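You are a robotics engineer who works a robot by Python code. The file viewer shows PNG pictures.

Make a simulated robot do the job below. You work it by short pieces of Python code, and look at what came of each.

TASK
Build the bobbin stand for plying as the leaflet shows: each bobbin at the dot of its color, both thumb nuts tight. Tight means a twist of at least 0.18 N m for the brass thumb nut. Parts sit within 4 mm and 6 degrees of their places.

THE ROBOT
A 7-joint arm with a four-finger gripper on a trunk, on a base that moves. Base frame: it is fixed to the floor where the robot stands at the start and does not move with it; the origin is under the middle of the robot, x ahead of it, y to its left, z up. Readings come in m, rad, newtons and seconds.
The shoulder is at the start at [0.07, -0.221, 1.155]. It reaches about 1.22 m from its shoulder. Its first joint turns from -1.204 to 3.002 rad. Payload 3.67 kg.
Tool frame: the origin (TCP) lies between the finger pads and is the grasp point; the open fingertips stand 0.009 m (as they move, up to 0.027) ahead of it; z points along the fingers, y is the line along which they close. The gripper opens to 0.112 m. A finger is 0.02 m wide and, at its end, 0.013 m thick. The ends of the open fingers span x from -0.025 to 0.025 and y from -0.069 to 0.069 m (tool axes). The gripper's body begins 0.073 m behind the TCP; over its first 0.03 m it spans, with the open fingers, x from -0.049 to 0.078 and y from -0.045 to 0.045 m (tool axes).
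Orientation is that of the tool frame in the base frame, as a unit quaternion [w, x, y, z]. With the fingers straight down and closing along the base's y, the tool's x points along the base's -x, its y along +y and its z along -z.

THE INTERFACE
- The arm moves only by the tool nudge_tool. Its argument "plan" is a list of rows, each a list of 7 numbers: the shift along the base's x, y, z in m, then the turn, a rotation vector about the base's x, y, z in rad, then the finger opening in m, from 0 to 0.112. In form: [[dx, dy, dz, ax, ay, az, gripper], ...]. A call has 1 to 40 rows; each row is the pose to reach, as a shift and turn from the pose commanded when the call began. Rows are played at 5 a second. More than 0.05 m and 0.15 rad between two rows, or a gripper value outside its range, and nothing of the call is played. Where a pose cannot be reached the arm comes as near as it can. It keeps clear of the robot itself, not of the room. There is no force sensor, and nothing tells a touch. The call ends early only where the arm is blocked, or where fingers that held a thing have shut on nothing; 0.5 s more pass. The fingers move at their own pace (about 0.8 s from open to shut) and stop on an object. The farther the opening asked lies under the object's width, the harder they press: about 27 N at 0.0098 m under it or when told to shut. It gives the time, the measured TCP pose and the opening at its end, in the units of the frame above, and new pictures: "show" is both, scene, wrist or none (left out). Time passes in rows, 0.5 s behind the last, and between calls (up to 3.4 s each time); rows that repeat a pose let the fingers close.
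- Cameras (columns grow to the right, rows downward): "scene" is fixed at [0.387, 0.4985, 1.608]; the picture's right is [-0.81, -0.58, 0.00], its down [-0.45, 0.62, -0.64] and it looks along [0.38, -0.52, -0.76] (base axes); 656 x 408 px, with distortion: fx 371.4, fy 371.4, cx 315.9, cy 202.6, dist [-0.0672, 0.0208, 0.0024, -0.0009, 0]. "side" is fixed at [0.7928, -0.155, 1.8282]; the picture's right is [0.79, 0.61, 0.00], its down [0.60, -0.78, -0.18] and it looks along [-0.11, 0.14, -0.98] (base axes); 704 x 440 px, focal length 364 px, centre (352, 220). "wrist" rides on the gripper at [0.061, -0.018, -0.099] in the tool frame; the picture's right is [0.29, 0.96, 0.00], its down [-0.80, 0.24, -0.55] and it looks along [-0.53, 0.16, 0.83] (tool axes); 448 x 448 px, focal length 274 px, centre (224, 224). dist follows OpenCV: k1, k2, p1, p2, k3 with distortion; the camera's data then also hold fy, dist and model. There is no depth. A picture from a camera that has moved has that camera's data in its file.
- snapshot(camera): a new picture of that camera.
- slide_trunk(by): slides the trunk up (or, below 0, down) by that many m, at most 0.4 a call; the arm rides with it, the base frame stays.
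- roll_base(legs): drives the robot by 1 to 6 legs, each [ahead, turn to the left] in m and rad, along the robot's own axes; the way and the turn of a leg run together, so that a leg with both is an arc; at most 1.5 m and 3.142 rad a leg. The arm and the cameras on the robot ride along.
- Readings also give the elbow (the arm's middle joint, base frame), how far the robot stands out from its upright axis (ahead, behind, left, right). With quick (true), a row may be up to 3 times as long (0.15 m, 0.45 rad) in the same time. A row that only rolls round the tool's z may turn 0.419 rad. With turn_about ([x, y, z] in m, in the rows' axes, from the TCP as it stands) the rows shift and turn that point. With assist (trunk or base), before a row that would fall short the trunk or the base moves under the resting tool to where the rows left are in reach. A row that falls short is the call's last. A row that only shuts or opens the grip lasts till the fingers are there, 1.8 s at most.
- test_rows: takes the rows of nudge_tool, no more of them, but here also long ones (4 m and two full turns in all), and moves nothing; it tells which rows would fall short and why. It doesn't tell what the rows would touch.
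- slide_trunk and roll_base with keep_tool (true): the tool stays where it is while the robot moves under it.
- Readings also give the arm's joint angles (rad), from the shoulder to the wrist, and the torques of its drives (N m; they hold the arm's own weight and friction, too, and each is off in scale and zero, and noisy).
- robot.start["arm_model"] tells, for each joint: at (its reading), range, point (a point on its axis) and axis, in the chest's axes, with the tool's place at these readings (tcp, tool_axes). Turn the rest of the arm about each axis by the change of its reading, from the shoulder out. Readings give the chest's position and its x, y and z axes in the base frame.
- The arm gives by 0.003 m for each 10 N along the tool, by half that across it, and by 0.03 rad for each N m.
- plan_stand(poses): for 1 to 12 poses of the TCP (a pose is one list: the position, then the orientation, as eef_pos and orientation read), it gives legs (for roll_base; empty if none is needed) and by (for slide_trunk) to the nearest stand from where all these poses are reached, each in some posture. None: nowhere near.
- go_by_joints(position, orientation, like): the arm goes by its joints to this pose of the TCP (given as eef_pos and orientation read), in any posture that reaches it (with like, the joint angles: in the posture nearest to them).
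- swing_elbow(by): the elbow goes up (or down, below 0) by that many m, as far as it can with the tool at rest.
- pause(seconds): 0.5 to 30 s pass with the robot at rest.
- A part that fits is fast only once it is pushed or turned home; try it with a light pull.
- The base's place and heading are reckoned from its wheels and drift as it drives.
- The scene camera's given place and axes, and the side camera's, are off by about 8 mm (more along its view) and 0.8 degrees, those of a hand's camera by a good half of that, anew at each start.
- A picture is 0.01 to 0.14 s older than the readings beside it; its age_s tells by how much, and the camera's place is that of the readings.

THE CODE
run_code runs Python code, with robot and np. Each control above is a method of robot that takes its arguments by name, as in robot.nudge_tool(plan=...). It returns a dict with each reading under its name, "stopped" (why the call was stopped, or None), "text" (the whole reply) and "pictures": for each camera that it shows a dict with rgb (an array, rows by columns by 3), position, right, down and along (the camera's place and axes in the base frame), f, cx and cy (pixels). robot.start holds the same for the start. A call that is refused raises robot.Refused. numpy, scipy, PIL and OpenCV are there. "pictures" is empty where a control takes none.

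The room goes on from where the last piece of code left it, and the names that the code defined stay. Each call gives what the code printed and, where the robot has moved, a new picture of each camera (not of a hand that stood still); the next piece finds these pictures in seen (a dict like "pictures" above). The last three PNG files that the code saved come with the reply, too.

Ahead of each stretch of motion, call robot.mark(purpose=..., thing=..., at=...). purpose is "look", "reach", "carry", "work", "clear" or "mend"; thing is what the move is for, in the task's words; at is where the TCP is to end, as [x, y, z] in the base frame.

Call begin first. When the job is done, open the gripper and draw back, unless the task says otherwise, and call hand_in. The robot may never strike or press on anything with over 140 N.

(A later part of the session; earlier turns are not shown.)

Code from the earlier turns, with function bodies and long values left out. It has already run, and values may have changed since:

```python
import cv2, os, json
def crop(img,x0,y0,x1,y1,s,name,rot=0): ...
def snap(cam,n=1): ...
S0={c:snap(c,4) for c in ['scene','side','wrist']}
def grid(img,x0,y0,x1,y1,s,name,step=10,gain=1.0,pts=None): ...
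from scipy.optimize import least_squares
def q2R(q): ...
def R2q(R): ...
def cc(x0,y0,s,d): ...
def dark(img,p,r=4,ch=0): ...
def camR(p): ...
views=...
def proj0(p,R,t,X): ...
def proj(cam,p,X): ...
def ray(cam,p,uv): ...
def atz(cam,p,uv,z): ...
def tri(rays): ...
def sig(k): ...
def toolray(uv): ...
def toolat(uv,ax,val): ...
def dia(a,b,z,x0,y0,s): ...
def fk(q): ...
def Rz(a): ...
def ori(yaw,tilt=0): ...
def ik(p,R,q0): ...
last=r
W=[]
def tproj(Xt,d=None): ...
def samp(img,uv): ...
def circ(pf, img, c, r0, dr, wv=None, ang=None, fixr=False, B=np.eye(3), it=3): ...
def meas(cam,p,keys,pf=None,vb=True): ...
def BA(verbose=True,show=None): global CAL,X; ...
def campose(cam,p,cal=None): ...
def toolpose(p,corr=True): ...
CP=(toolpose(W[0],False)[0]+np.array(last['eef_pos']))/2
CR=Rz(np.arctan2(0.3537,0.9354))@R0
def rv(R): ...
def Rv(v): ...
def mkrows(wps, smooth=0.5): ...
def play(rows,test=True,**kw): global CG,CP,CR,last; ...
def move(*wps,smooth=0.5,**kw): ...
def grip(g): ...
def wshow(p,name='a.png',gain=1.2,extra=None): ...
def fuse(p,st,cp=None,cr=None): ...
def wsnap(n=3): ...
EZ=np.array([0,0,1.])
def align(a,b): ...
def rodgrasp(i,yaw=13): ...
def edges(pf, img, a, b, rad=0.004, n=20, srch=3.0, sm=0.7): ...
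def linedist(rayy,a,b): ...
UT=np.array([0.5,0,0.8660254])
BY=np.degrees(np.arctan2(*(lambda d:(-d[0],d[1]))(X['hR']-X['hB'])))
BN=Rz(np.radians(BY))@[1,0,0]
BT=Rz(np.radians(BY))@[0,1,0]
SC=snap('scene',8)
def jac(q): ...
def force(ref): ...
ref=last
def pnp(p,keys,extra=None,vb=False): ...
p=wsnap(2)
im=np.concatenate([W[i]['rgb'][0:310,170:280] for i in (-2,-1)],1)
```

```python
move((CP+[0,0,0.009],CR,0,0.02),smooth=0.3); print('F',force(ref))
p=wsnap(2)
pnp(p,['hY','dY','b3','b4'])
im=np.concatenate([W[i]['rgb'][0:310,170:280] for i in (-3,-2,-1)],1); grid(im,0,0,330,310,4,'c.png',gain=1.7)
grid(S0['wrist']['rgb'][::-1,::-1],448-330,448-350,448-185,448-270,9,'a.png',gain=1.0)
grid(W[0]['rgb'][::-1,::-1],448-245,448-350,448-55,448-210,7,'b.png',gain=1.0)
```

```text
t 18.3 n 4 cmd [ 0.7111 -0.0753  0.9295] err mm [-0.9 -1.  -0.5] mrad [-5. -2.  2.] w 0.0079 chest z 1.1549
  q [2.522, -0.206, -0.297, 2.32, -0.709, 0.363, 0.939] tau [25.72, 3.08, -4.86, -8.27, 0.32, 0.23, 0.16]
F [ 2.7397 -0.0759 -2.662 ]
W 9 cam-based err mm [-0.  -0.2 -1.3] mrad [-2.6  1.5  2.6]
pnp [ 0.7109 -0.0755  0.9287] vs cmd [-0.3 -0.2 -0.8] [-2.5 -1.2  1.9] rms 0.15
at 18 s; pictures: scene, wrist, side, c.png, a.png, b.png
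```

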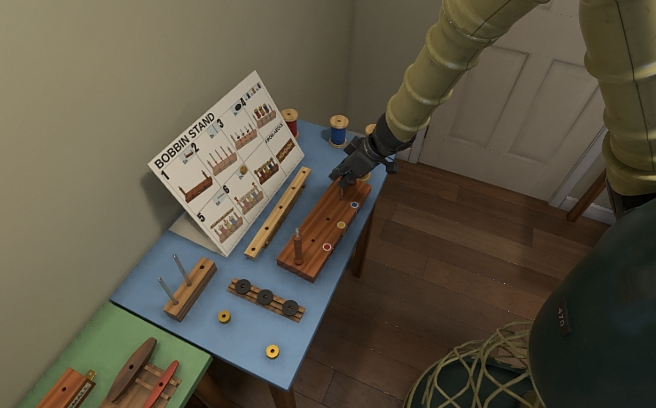

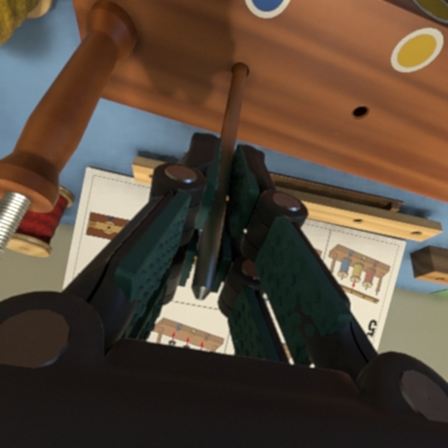

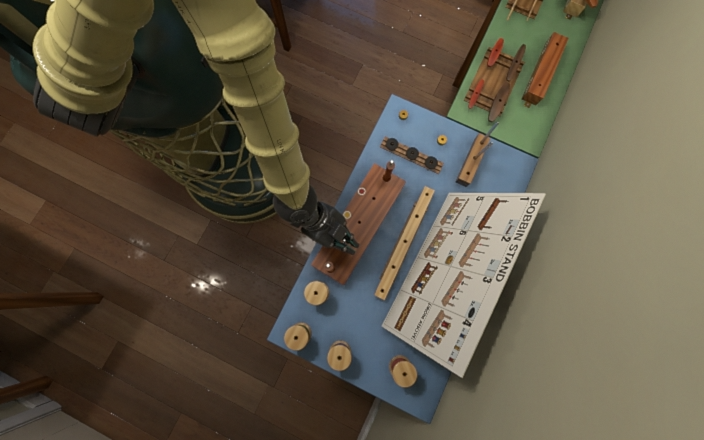

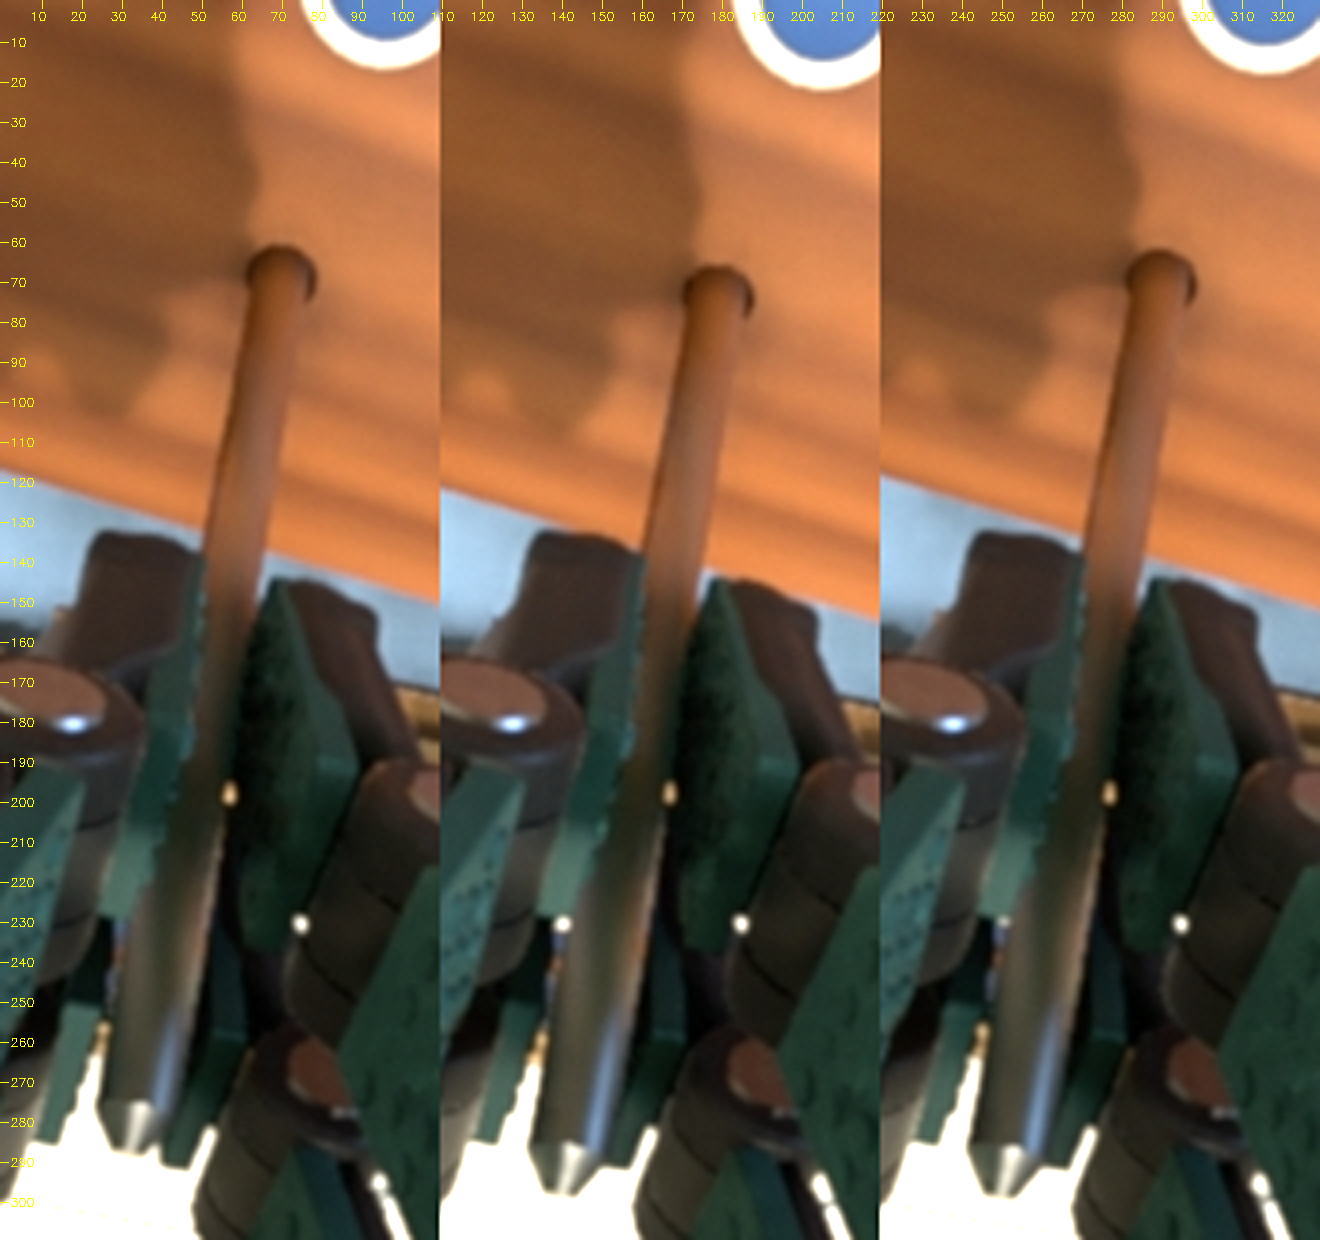

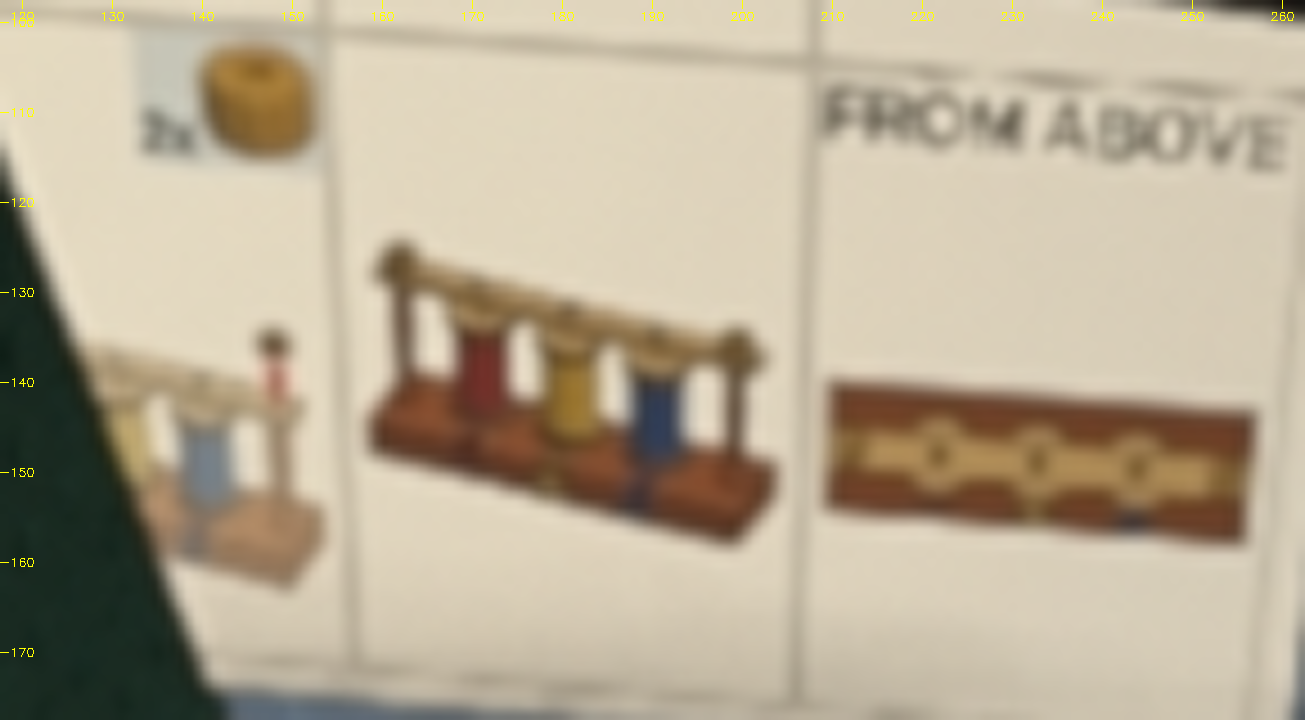

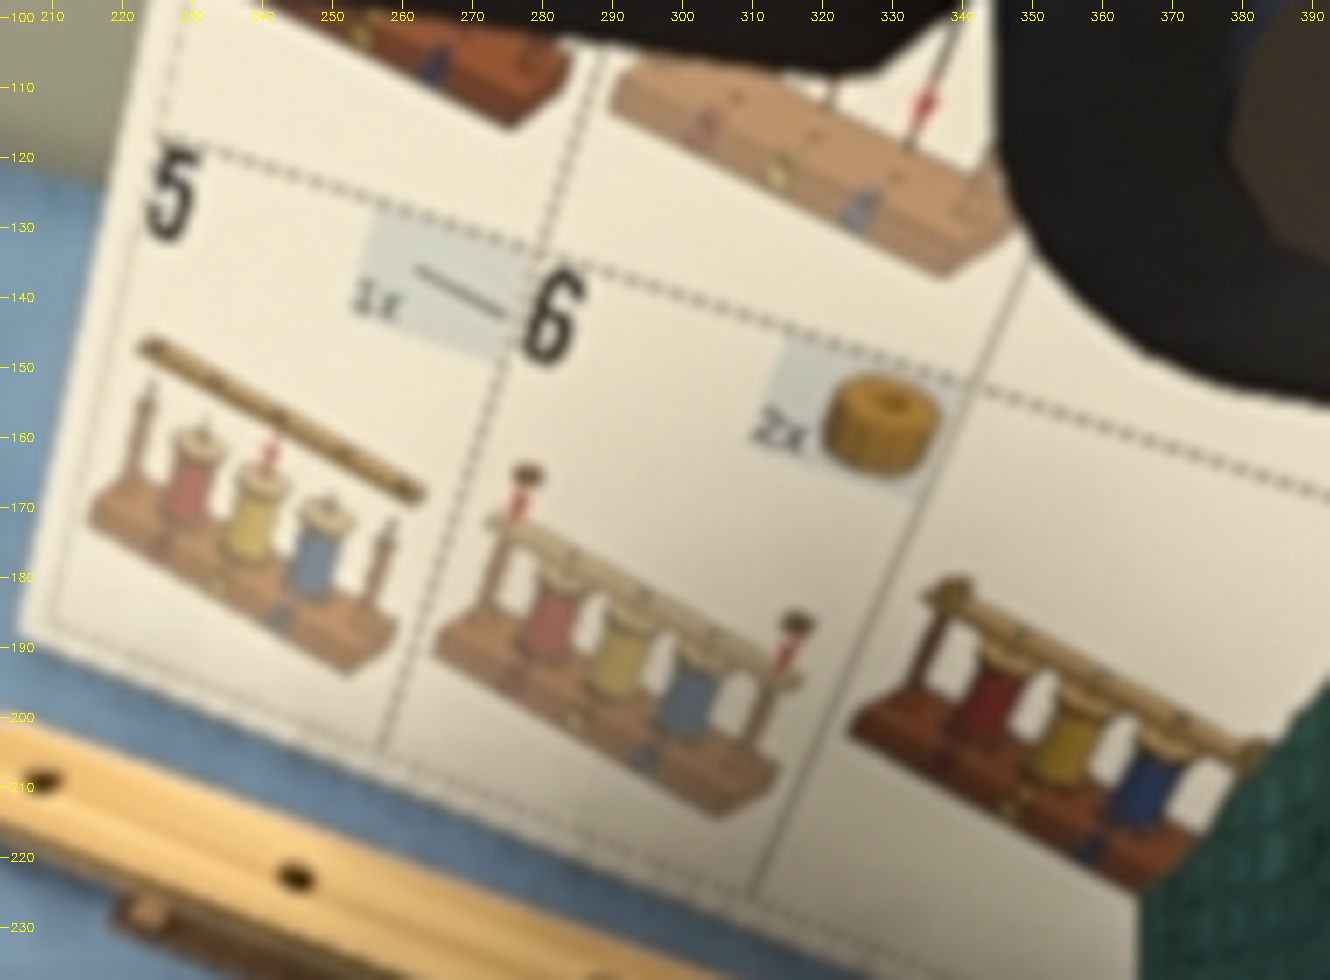

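```python
o_=X['lf']; ex=X['lt0']-X['lt1']; ex/=np.linalg.norm(ex); ey=X['lf']-X['lt0']; ey-=ex*(ey@ex); Hh=np.linalg.norm(ey); ey/=Hh
print(Hh,np.linalg.norm(X['lt0']-X['lt1']))
def rect(cam,p,org,e1,e2,u0,u1,v0,v1,res):
    uu,vv=np.meshgrid(np.arange(u0,u1,res),np.arange(v0,v1,res)); Z=org+uu[...,None]*e1+vv[...,None]*e2
    m=proj(cam,p,Z.reshape(-1,3)).reshape(*uu.shape,2).astype(np.float32)
    return cv2.remap(p['rgb'],m[...,0],m[...,1],cv2.INTER_CUBIC)
a=rect('wrist',W[2],o_,ex,ey,-0.425,-0.365,-0.115,-0.04,0.00006); grid(a,0,0,a.shape[1],a.shape[0],1,'a.png',step=100)
a=rect('wrist',W[1],o_,ex,ey,-0.425,-0.305,-0.125,-0.02,0.0001); grid(a,0,0,a.shape[1],a.shape[0],1,'b.png',step=100)
a=rect('wrist',W[4],o_,ex,ey,-0.425,-0.305,-0.125,-0.02,0.0001); grid(a,0,0,a.shape[1],a.shape[0],1,'c.png',step=100)
def onvert(cam,p,uv,xy):
    t,d=ray(cam,p,uv); s=(np.array(xy[:2])-t[:2])@d[:2]/(d[:2]@d[:2]); return t+d*s
print('shoulder',onvert('wrist',W[4],(69,110),X['sB']),'rod top',onvert('wrist',W[8],(201,297.5),X['hB']),onvert('wrist',W[7],(203,287),X['hB']))
```

```text
0.3020824116476885 0.419886362062882
shoulder [ 0.7173 -0.1456  0.9407] rod top [ 0.7095 -0.0754  0.9594] [ 0.7095 -0.0754  0.96  ]
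at 18 s; pictures: a.png, b.png, c.png
```

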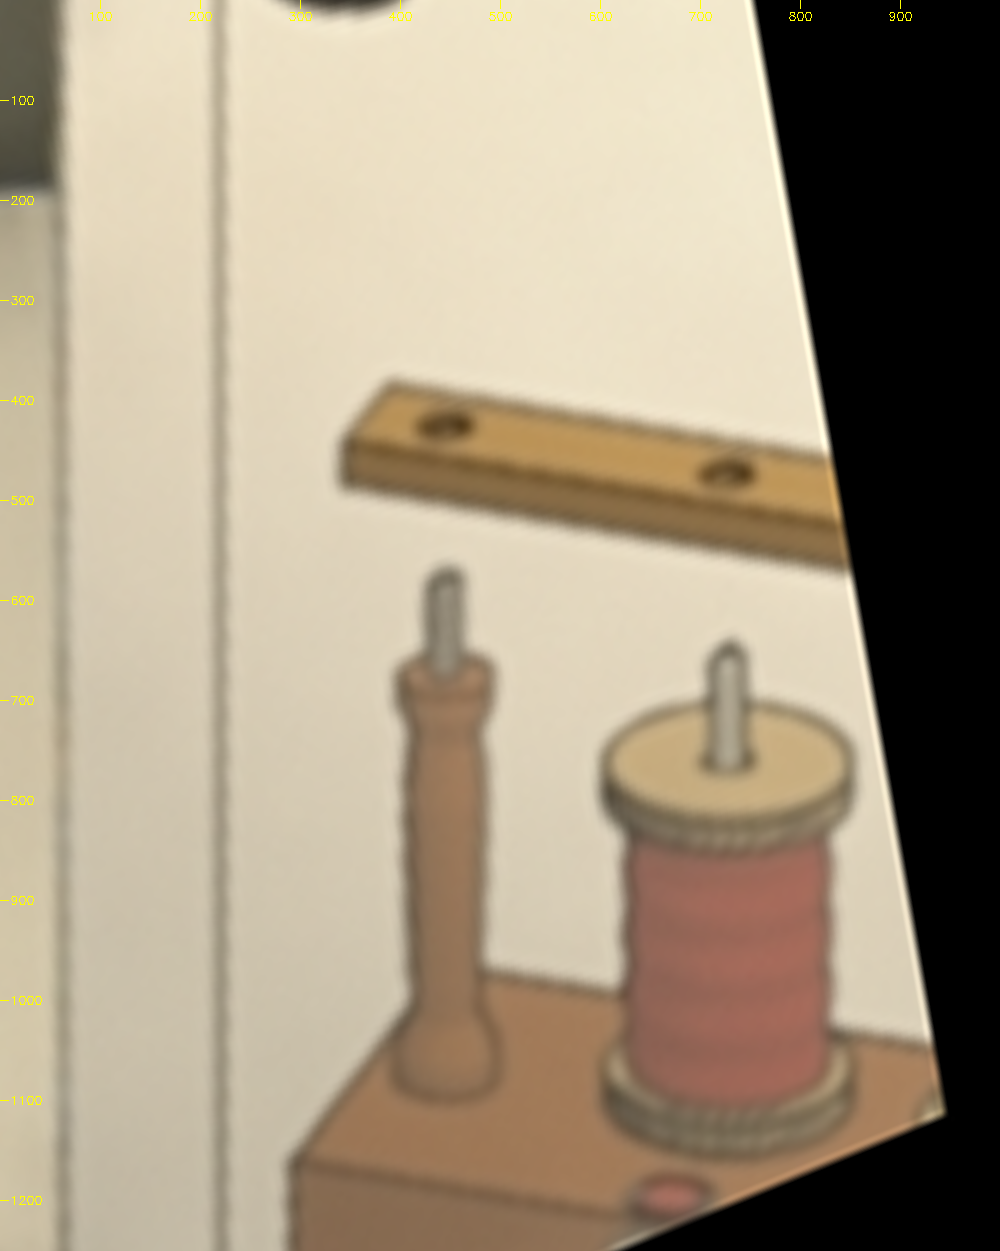

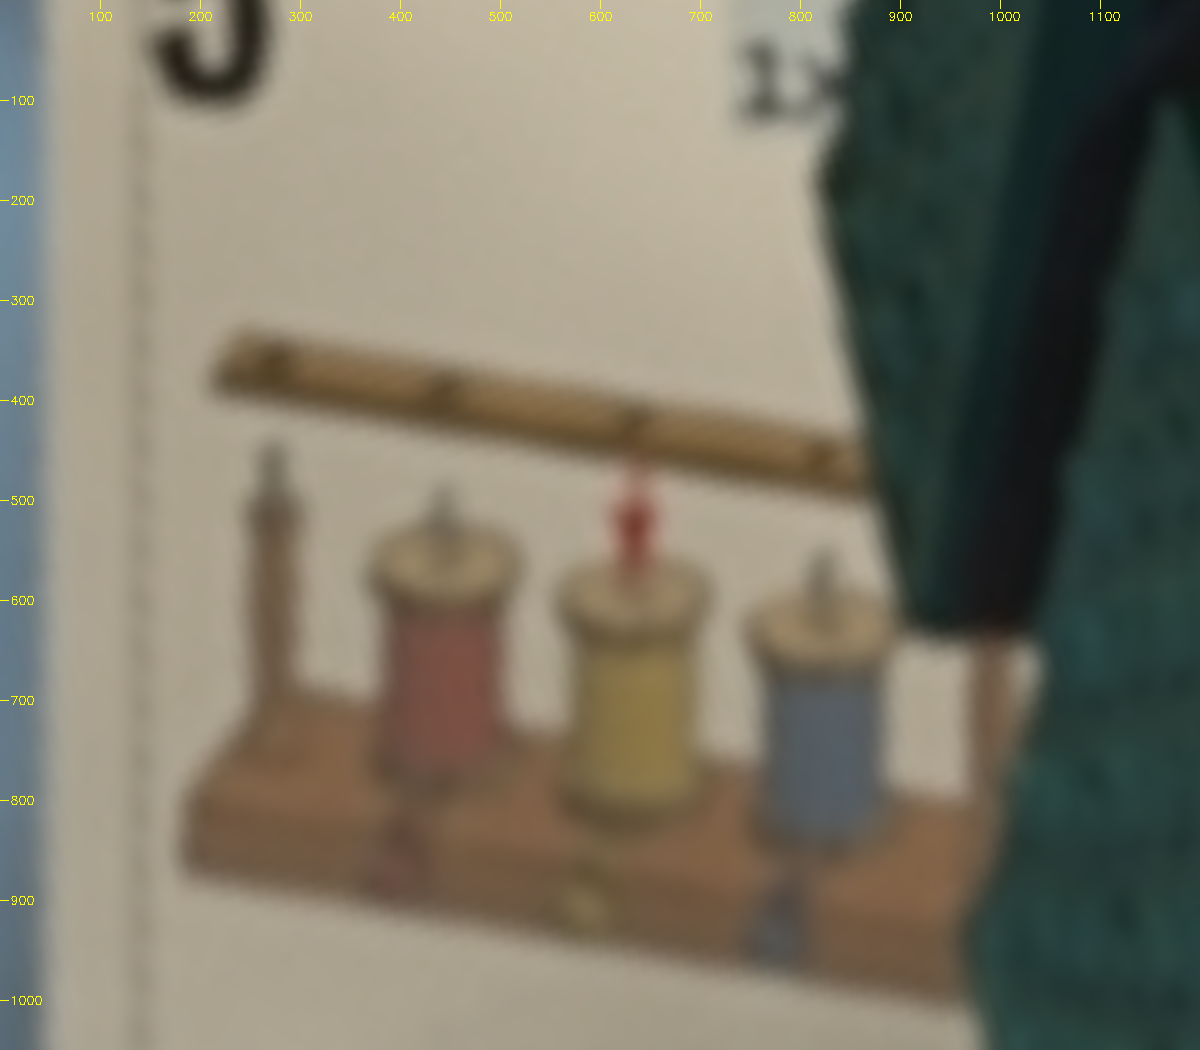

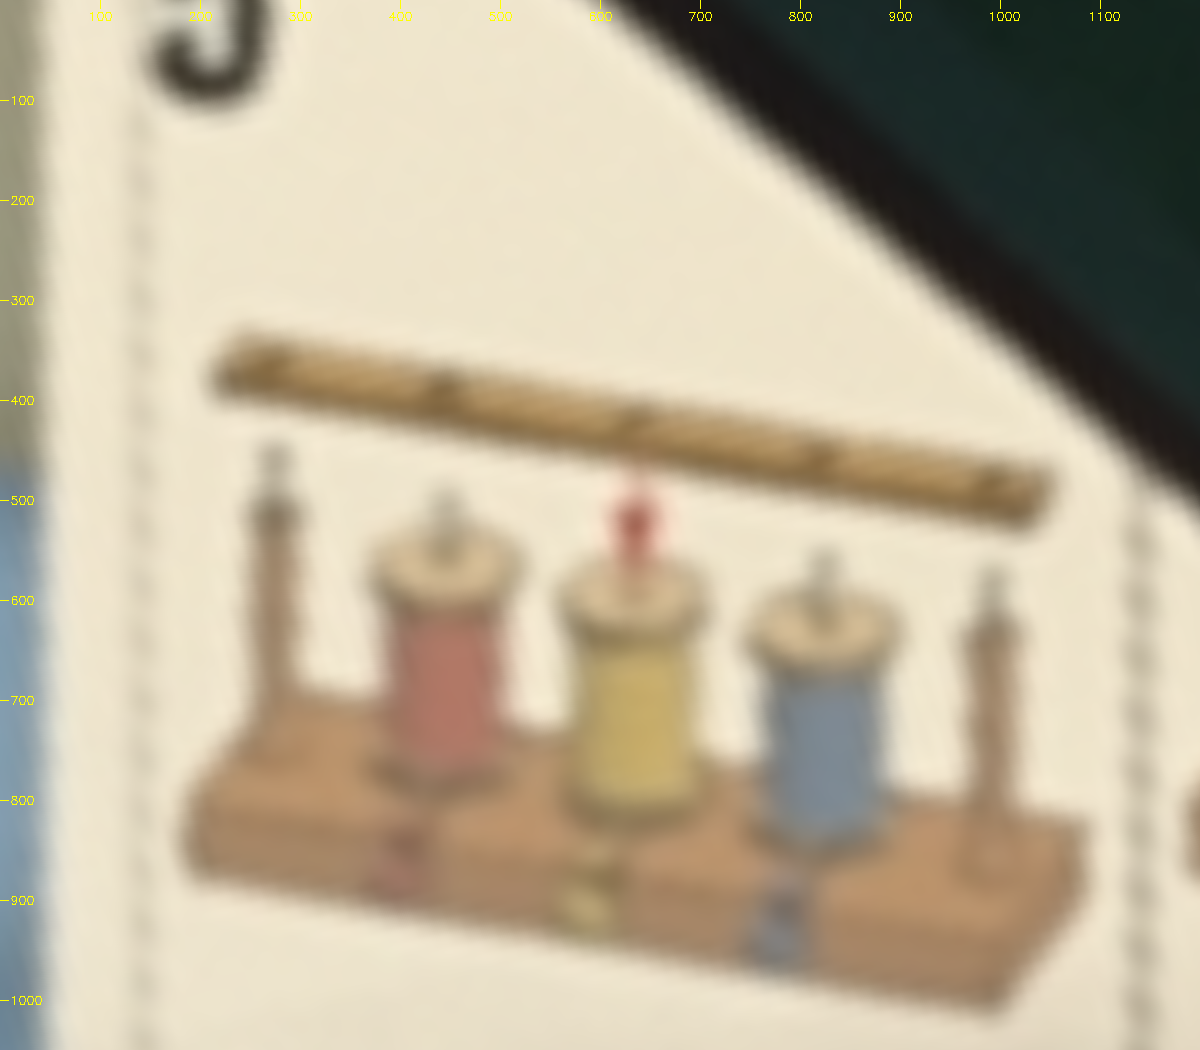

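```python
move((CP-[0,0,0.005],CR,0,0.03),smooth=0.2)
robot.mark(purpose='clear',thing='first steel rod',at=(CP+[0,0,0.085]).tolist())
grip(0.035)
pr0=wsnap(2)
g,Rg,u=rodgrasp(1,16); print(g,u)
robot.mark(purpose='reach',thing='second steel rod',at=g.tolist())
move((CP+[0.0,0,0.095],CR,0.035,0.13),(g-0.095*Rg[:,2]+[0,0,0.008],Rg,0.035,0.2),(g-0.05*Rg[:,2],Rg,0.035,0.1),(g,Rg,0.035,0.1))
p=wsnap(); wshow(p)
```

```text
t 19.0 n 2 cmd [ 0.7111 -0.0753  0.9245] err mm [-0.1  0.2  2.5] mrad [-2. -1.  1.] w 0.0079 chest z 1.1551
  q [2.515, -0.208, -0.298, 2.32, -0.703, 0.37, 0.937] tau [22.09, 2.82, -2.76, -6.58, 0.32, 0.07, 0.18]
t 19.8 n 1 cmd [ 0.7111 -0.0753  0.9245] err mm [-0.6  0.5  1.4] mrad [-2. -1.  1.] w 0.0348 chest z 1.1549
  q [2.51, -0.211, -0.3, 2.32, -0.7, 0.374, 0.937] tau [25.27, 2.91, -4.78, -8.3, 0.4, 0.47, 0.2]
W 10 cam-based err mm [ 0.7  0.6 -0.6] mrad [-2.8  2.   4.1]
[0.8478 0.3457 0.9318] [ 0.0293 -0.0153  0.9995]
t 24.7 n 22 cmd [0.8478 0.3457 0.9318] err mm [ 0.5 -0.4  0.9] mrad [-1.  2.  0.] w 0.0348 chest z 1.155
  q [2.269, -0.213, 0.25, 1.501, -0.688, -0.351, 1.002] tau [34.96, 14.26, 3.23, -18.29, -0.03, 0.36, 0.17]
W 11 cam-based err mm [2.1 0.2 0.1] mrad [-1.2  5.1  0.3]
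at 25 s; pictures: scene, wrist, side, a.png
```

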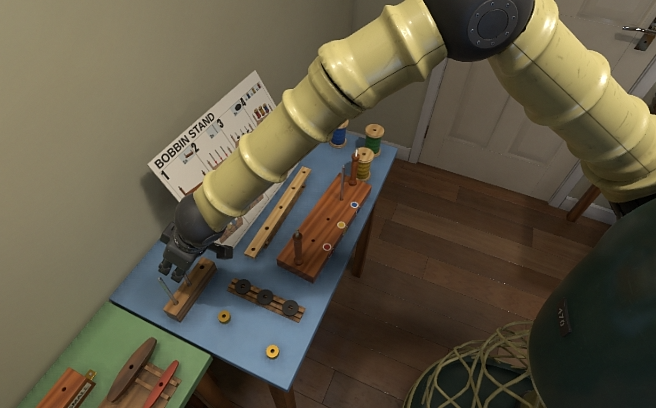

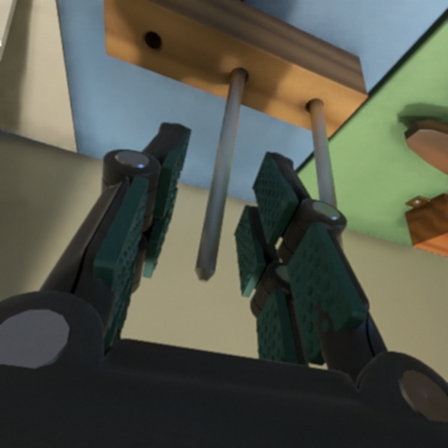

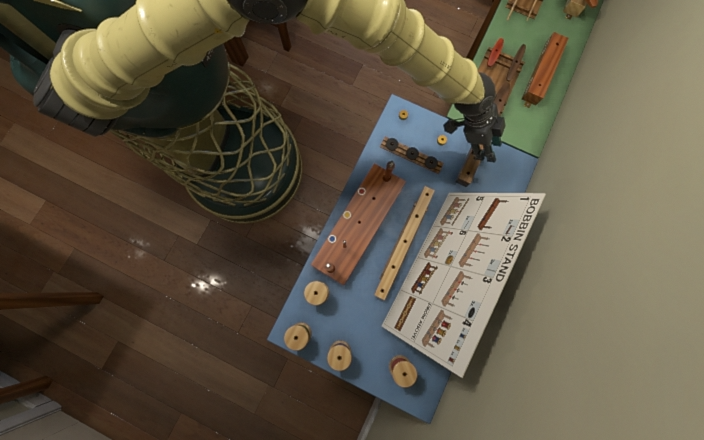

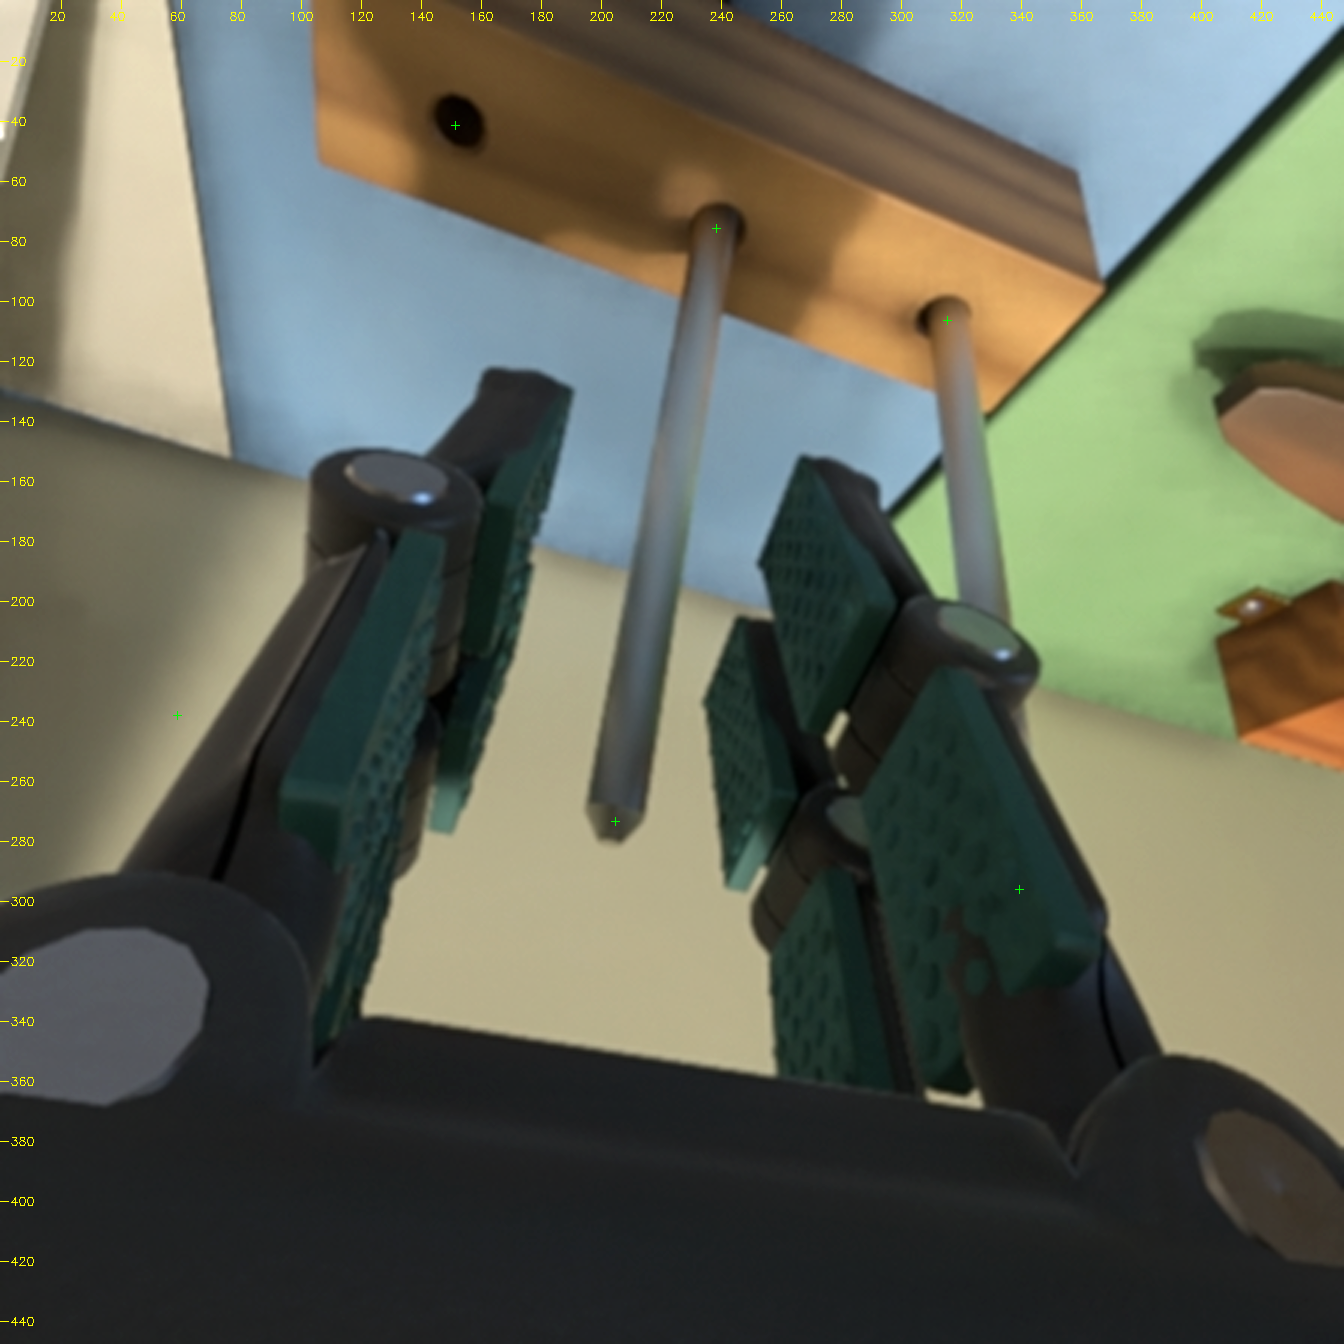

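```python
def rodcarry(k,name):
    global p,SC
    grip(0.0)
    assert 0.003<last['width']<0.011
    Rh=ori(BY,30); h=X[k]+[0,0,0.132]-Rh@np.array([0,0,0.004])
    robot.mark(purpose='carry',thing=name,at=(h-[0,0,0.038]).tolist())
    move((CP+u*0.07,CR,0,0.1),(h+[0,0,0.025],Rh,0,0.17),(h,Rh,0,0.07))
    p=wsnap(); SC=snap('scene',12)
def rodlook(k,keys):
    tp,tR,o=pnp(p,keys); c=tp+tR@[0,0,0.004]; line=np.array([c+tR@UT*s for s in (-0.031,0.04,0.06,0.08,0.1,0.123)]); print('nominal tip - hole',(line[-1]-X[k])@np.array([BN,BT,EZ]).T*1000)
    u0,v0=proj('scene',SC,X[k])[0].round().astype(int)
    ratio=np.log((SC['rgb']+3.)/(S0['scene']['rgb']+3.))
    vis=np.clip(128+150*(ratio-np.median(ratio[v0-14:v0,u0-9:u0-3],axis=(0,1))),0,255).astype(np.uint8)
    grid(vis,u0-16,v0-34,u0+19,v0+11,20,'a.png',pts=proj('scene',SC,line),step=5)
    grid(p['rgb'],200,10,290,160,8,'b.png',gain=1.8,pts=proj('wrist',p,line))
    im=np.concatenate([W[i]['rgb'][10:100,215:275] for i in (4,-1)],1); grid(im,0,0,120,90,10,'c.png',gain=1.7)
    return o
rodcarry('hY','second steel rod')
o=rodlook('hY',['hY','hR','b0','b1','b3','b4'])
```

```text
t 25.4 n 1 cmd [0.8478 0.3457 0.9318] err mm [ 0.7 -0.3  0.5] mrad [-1.  2.  0.] w 0.008 chest z 1.155
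  q [2.269, -0.213, 0.25, 1.501, -0.688, -0.349, 1.002] tau [34.96, 14.46, 3.19, -19.16, -0.03, 0.27, 0.18]
t 30.8 n 19 cmd [0.6986 0.0016 0.9692] err mm [-0.3 -0.3 -0.1] mrad [3. 1. 4.] w 0.008 chest z 1.1543
  q [2.609, 0.403, 0.239, 2.3, -1.951, -0.567, 1.981] tau [23.67, -11.59, 10.61, -10.71, -0.13, -0.23, 0.25]
W 12 cam-based err mm [-1.6 -0.5  1.1] mrad [2.3 2.9 4.4]
pnp [0.6984 0.0013 0.9702] vs cmd [-0.2 -0.3  1. ] [1.7 2.1 3.3] rms 0.15
nominal tip - hole [-0.4642 -0.0193 10.0242]
at 31 s; pictures: scene, wrist, side, a.png, b.png, c.png
```

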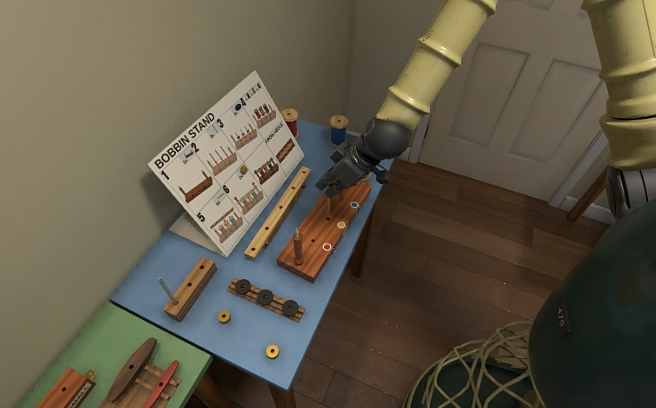

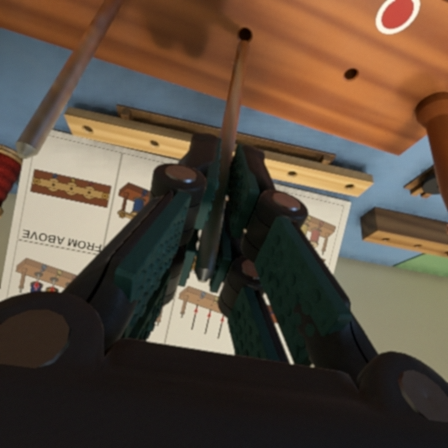

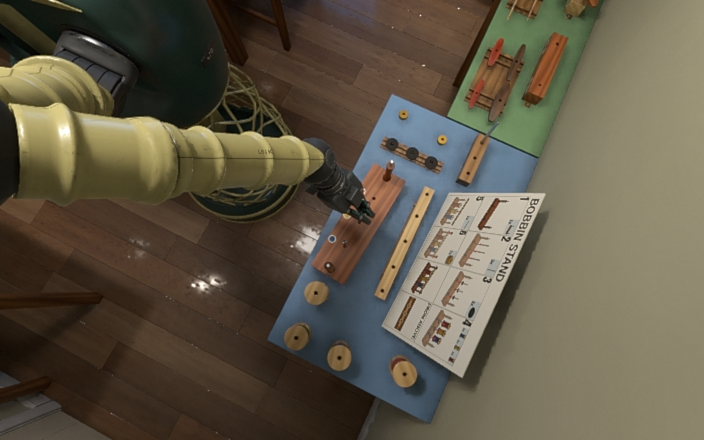

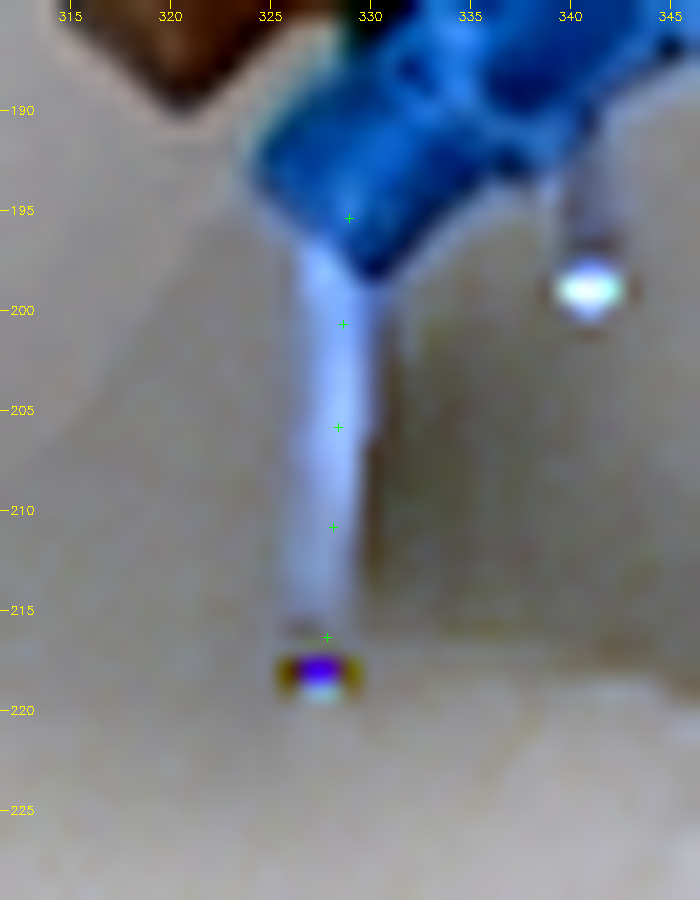

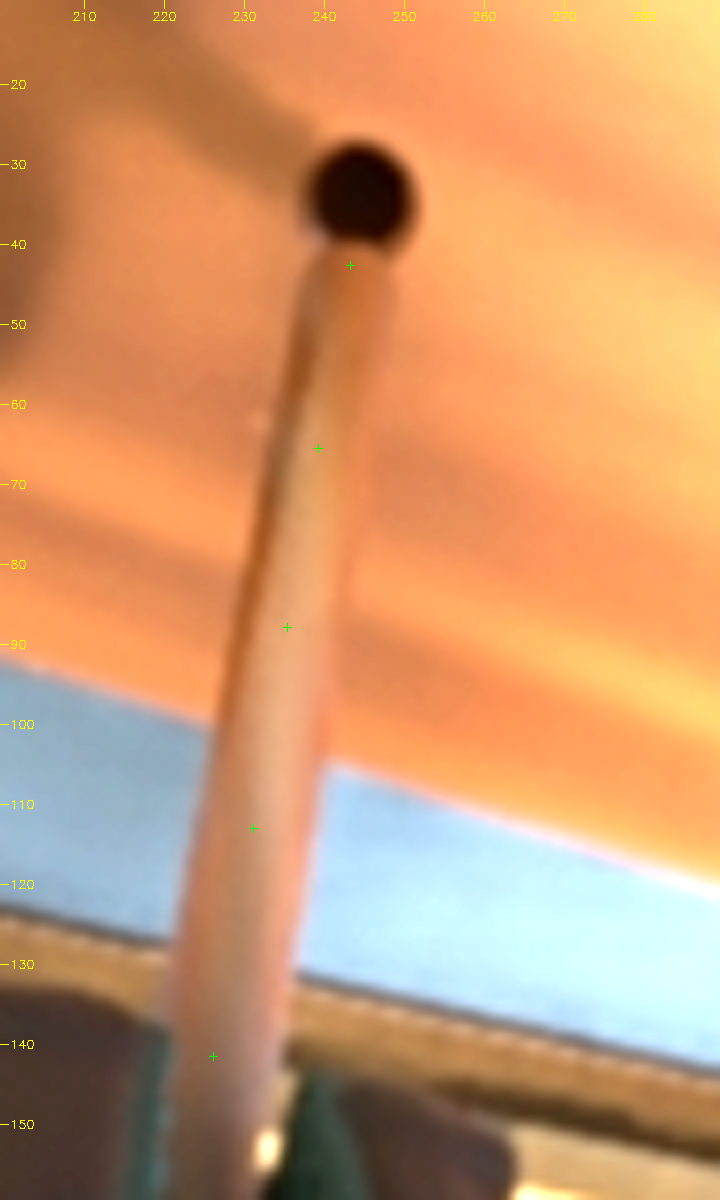

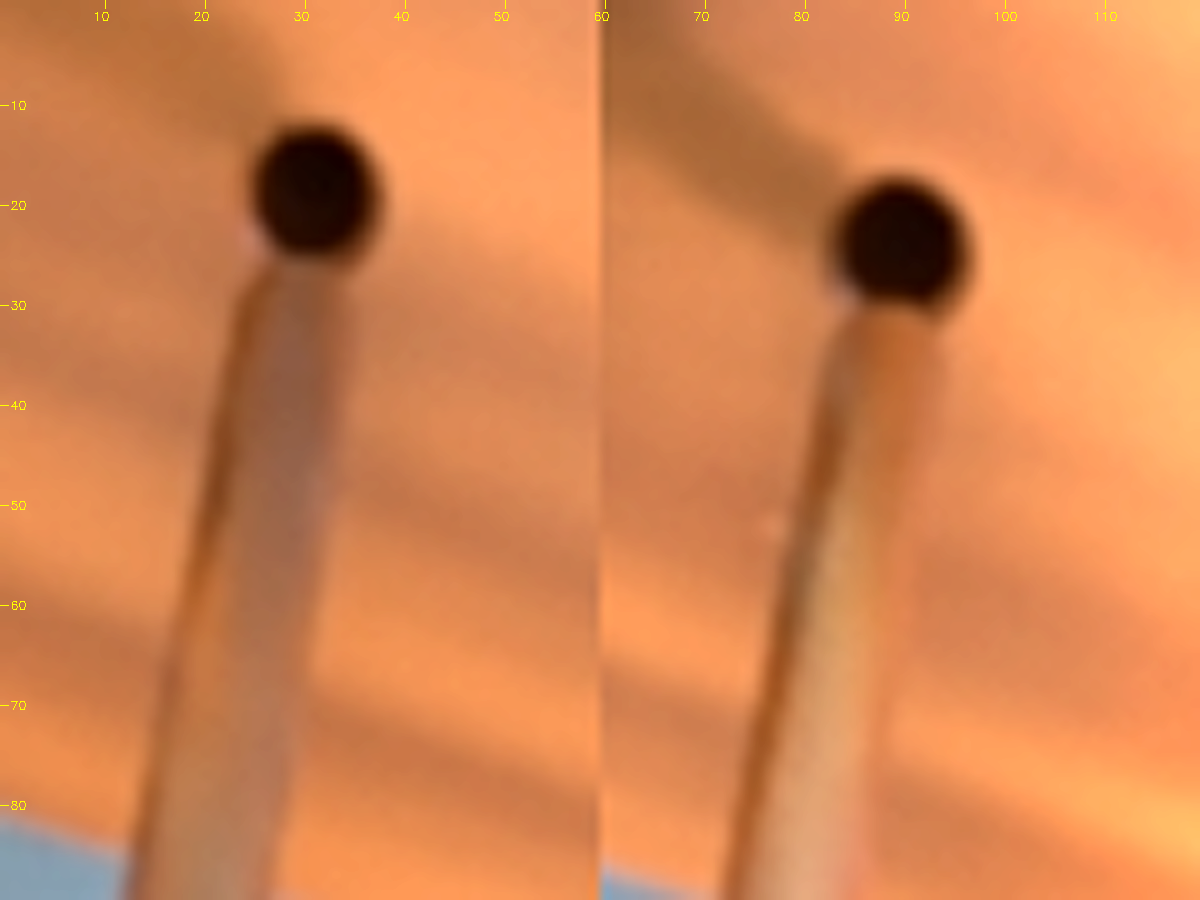

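```python
views.append(dict(cam='wrist',p=p,obs=o))
ref=last
d=-0.0005*BN
move((CP+d+[0,0,-0.006],CR,0,0.03),(CP+d+[0,0,-0.016],CR,0,0.025),(CP+d+[0,0,-0.0405],CR,0,0.04),smooth=0.3); print(force(ref))
p=wsnap(2); pnp(p,['hR','dR','b0','b4'])
im=np.concatenate([W[i]['rgb'][0:310,170:280] for i in (-2,-1)],1); grid(im,0,0,220,310,4,'c.png',gain=1.7)
```

```text
t 32.6 n 8 cmd [0.6981 0.0015 0.9287] err mm [-0.4  1.2  4.6] mrad [ 4. -3.  2.] w 0.008 chest z 1.1544
  q [2.52, 0.44, 0.265, 2.3, -2.082, -0.623, 2.077] tau [19.91, -11.63, 8.46, -5.05, 0.13, 0.14, 0.31]
[6.5338 2.8347 3.7521]
W 13 cam-based err mm [-0.3 -0.8  4.1] mrad [ 3.2 -2.8  3.7]
pnp [0.6971 0.0019 0.9327] vs cmd [-1.   0.4  4. ] [ 1.4 -5.2  1.8] rms 0.18
at 33 s; pictures: scene, wrist, side, c.png
```

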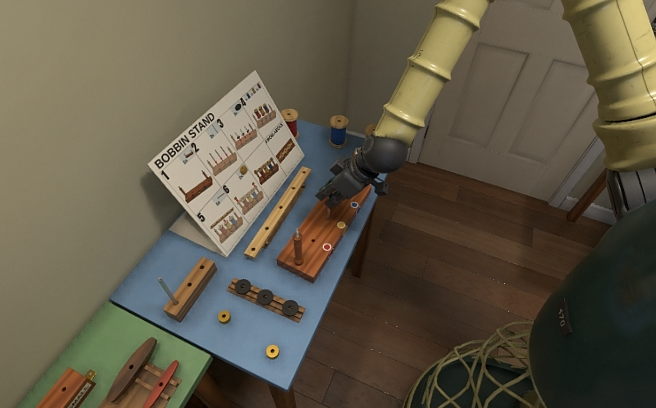

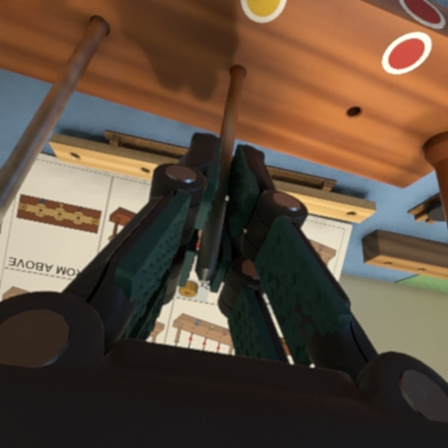

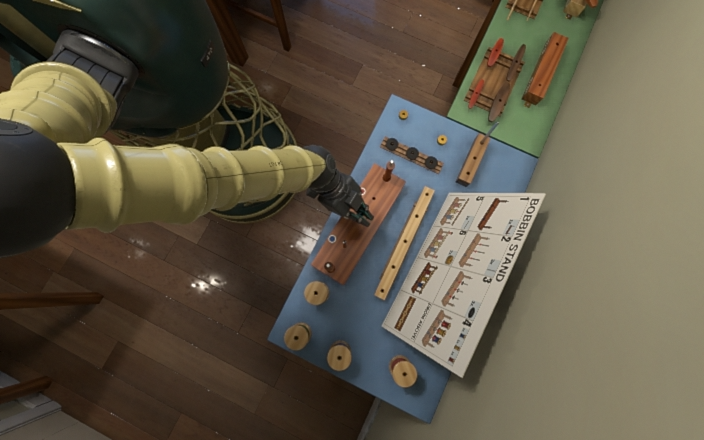

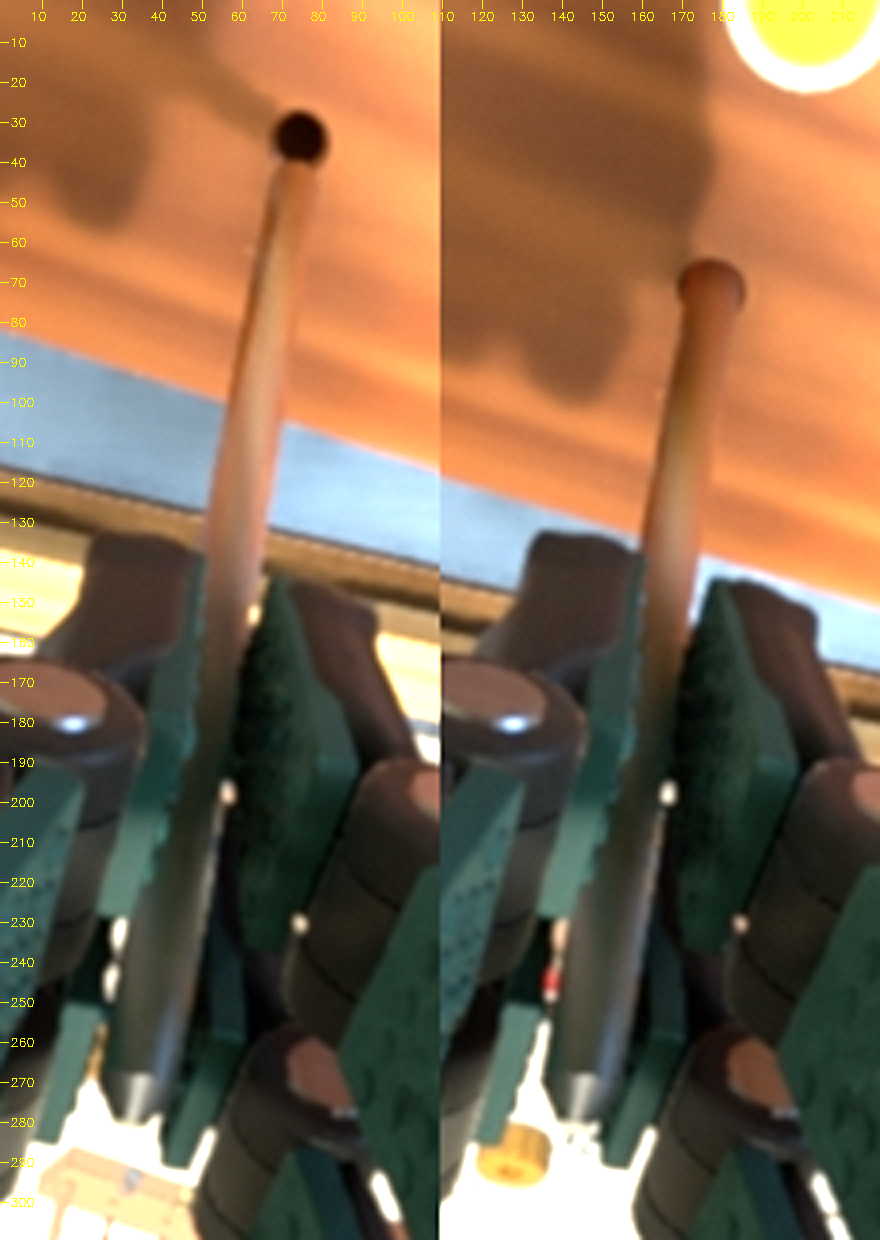

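```python
robot.mark(purpose='clear',thing='second steel rod',at=(CP+[0,0,0.09]).tolist())
grip(0.035)
pr1=wsnap(2)
g,Rg,u=rodgrasp(2,18); print(g,u)
robot.mark(purpose='reach',thing='third steel rod',at=g.tolist())
move((CP+[0.0,0,0.095],CR,0.035,0.13),(g-0.095*Rg[:,2]+[0,0,0.008],Rg,0.035,0.2),(g-0.05*Rg[:,2],Rg,0.035,0.1),(g,Rg,0.035,0.1))
p=wsnap(); wshow(p)
```

```text
t 33.4 n 1 cmd [0.6981 0.0015 0.9287] err mm [-0.7  0.5  0.2] mrad [ 5. -3. -4.] w 0.0347 chest z 1.154
  q [2.512, 0.44, 0.267, 2.3, -2.086, -0.632, 2.089] tau [24.59, -10.16, 11.67, -7.96, -0.22, -0.48, 0.3]
W 14 cam-based err mm [0.  0.4 1.9] mrad [ 2.9 -1.8 -4.8]
[0.8313 0.3981 0.9318] [-0.0344  0.0075  0.9994]
t 38.1 n 21 cmd [0.8313 0.3981 0.9318] err mm [ 1.  -0.6  1.1] mrad [-2. -1. -2.] w 0.0347 chest z 1.153
  q [2.15, -0.059, 0.567, 1.456, -1.363, -0.625, 1.426] tau [37.06, 9.73, 11.07, -17.03, -0.27, 0.08, 0.26]
W 15 cam-based err mm [ 0.2  1.6 -0.7] mrad [-1.9 -1.2 -2. ]
at 38 s; pictures: scene, wrist, side, a.png
```

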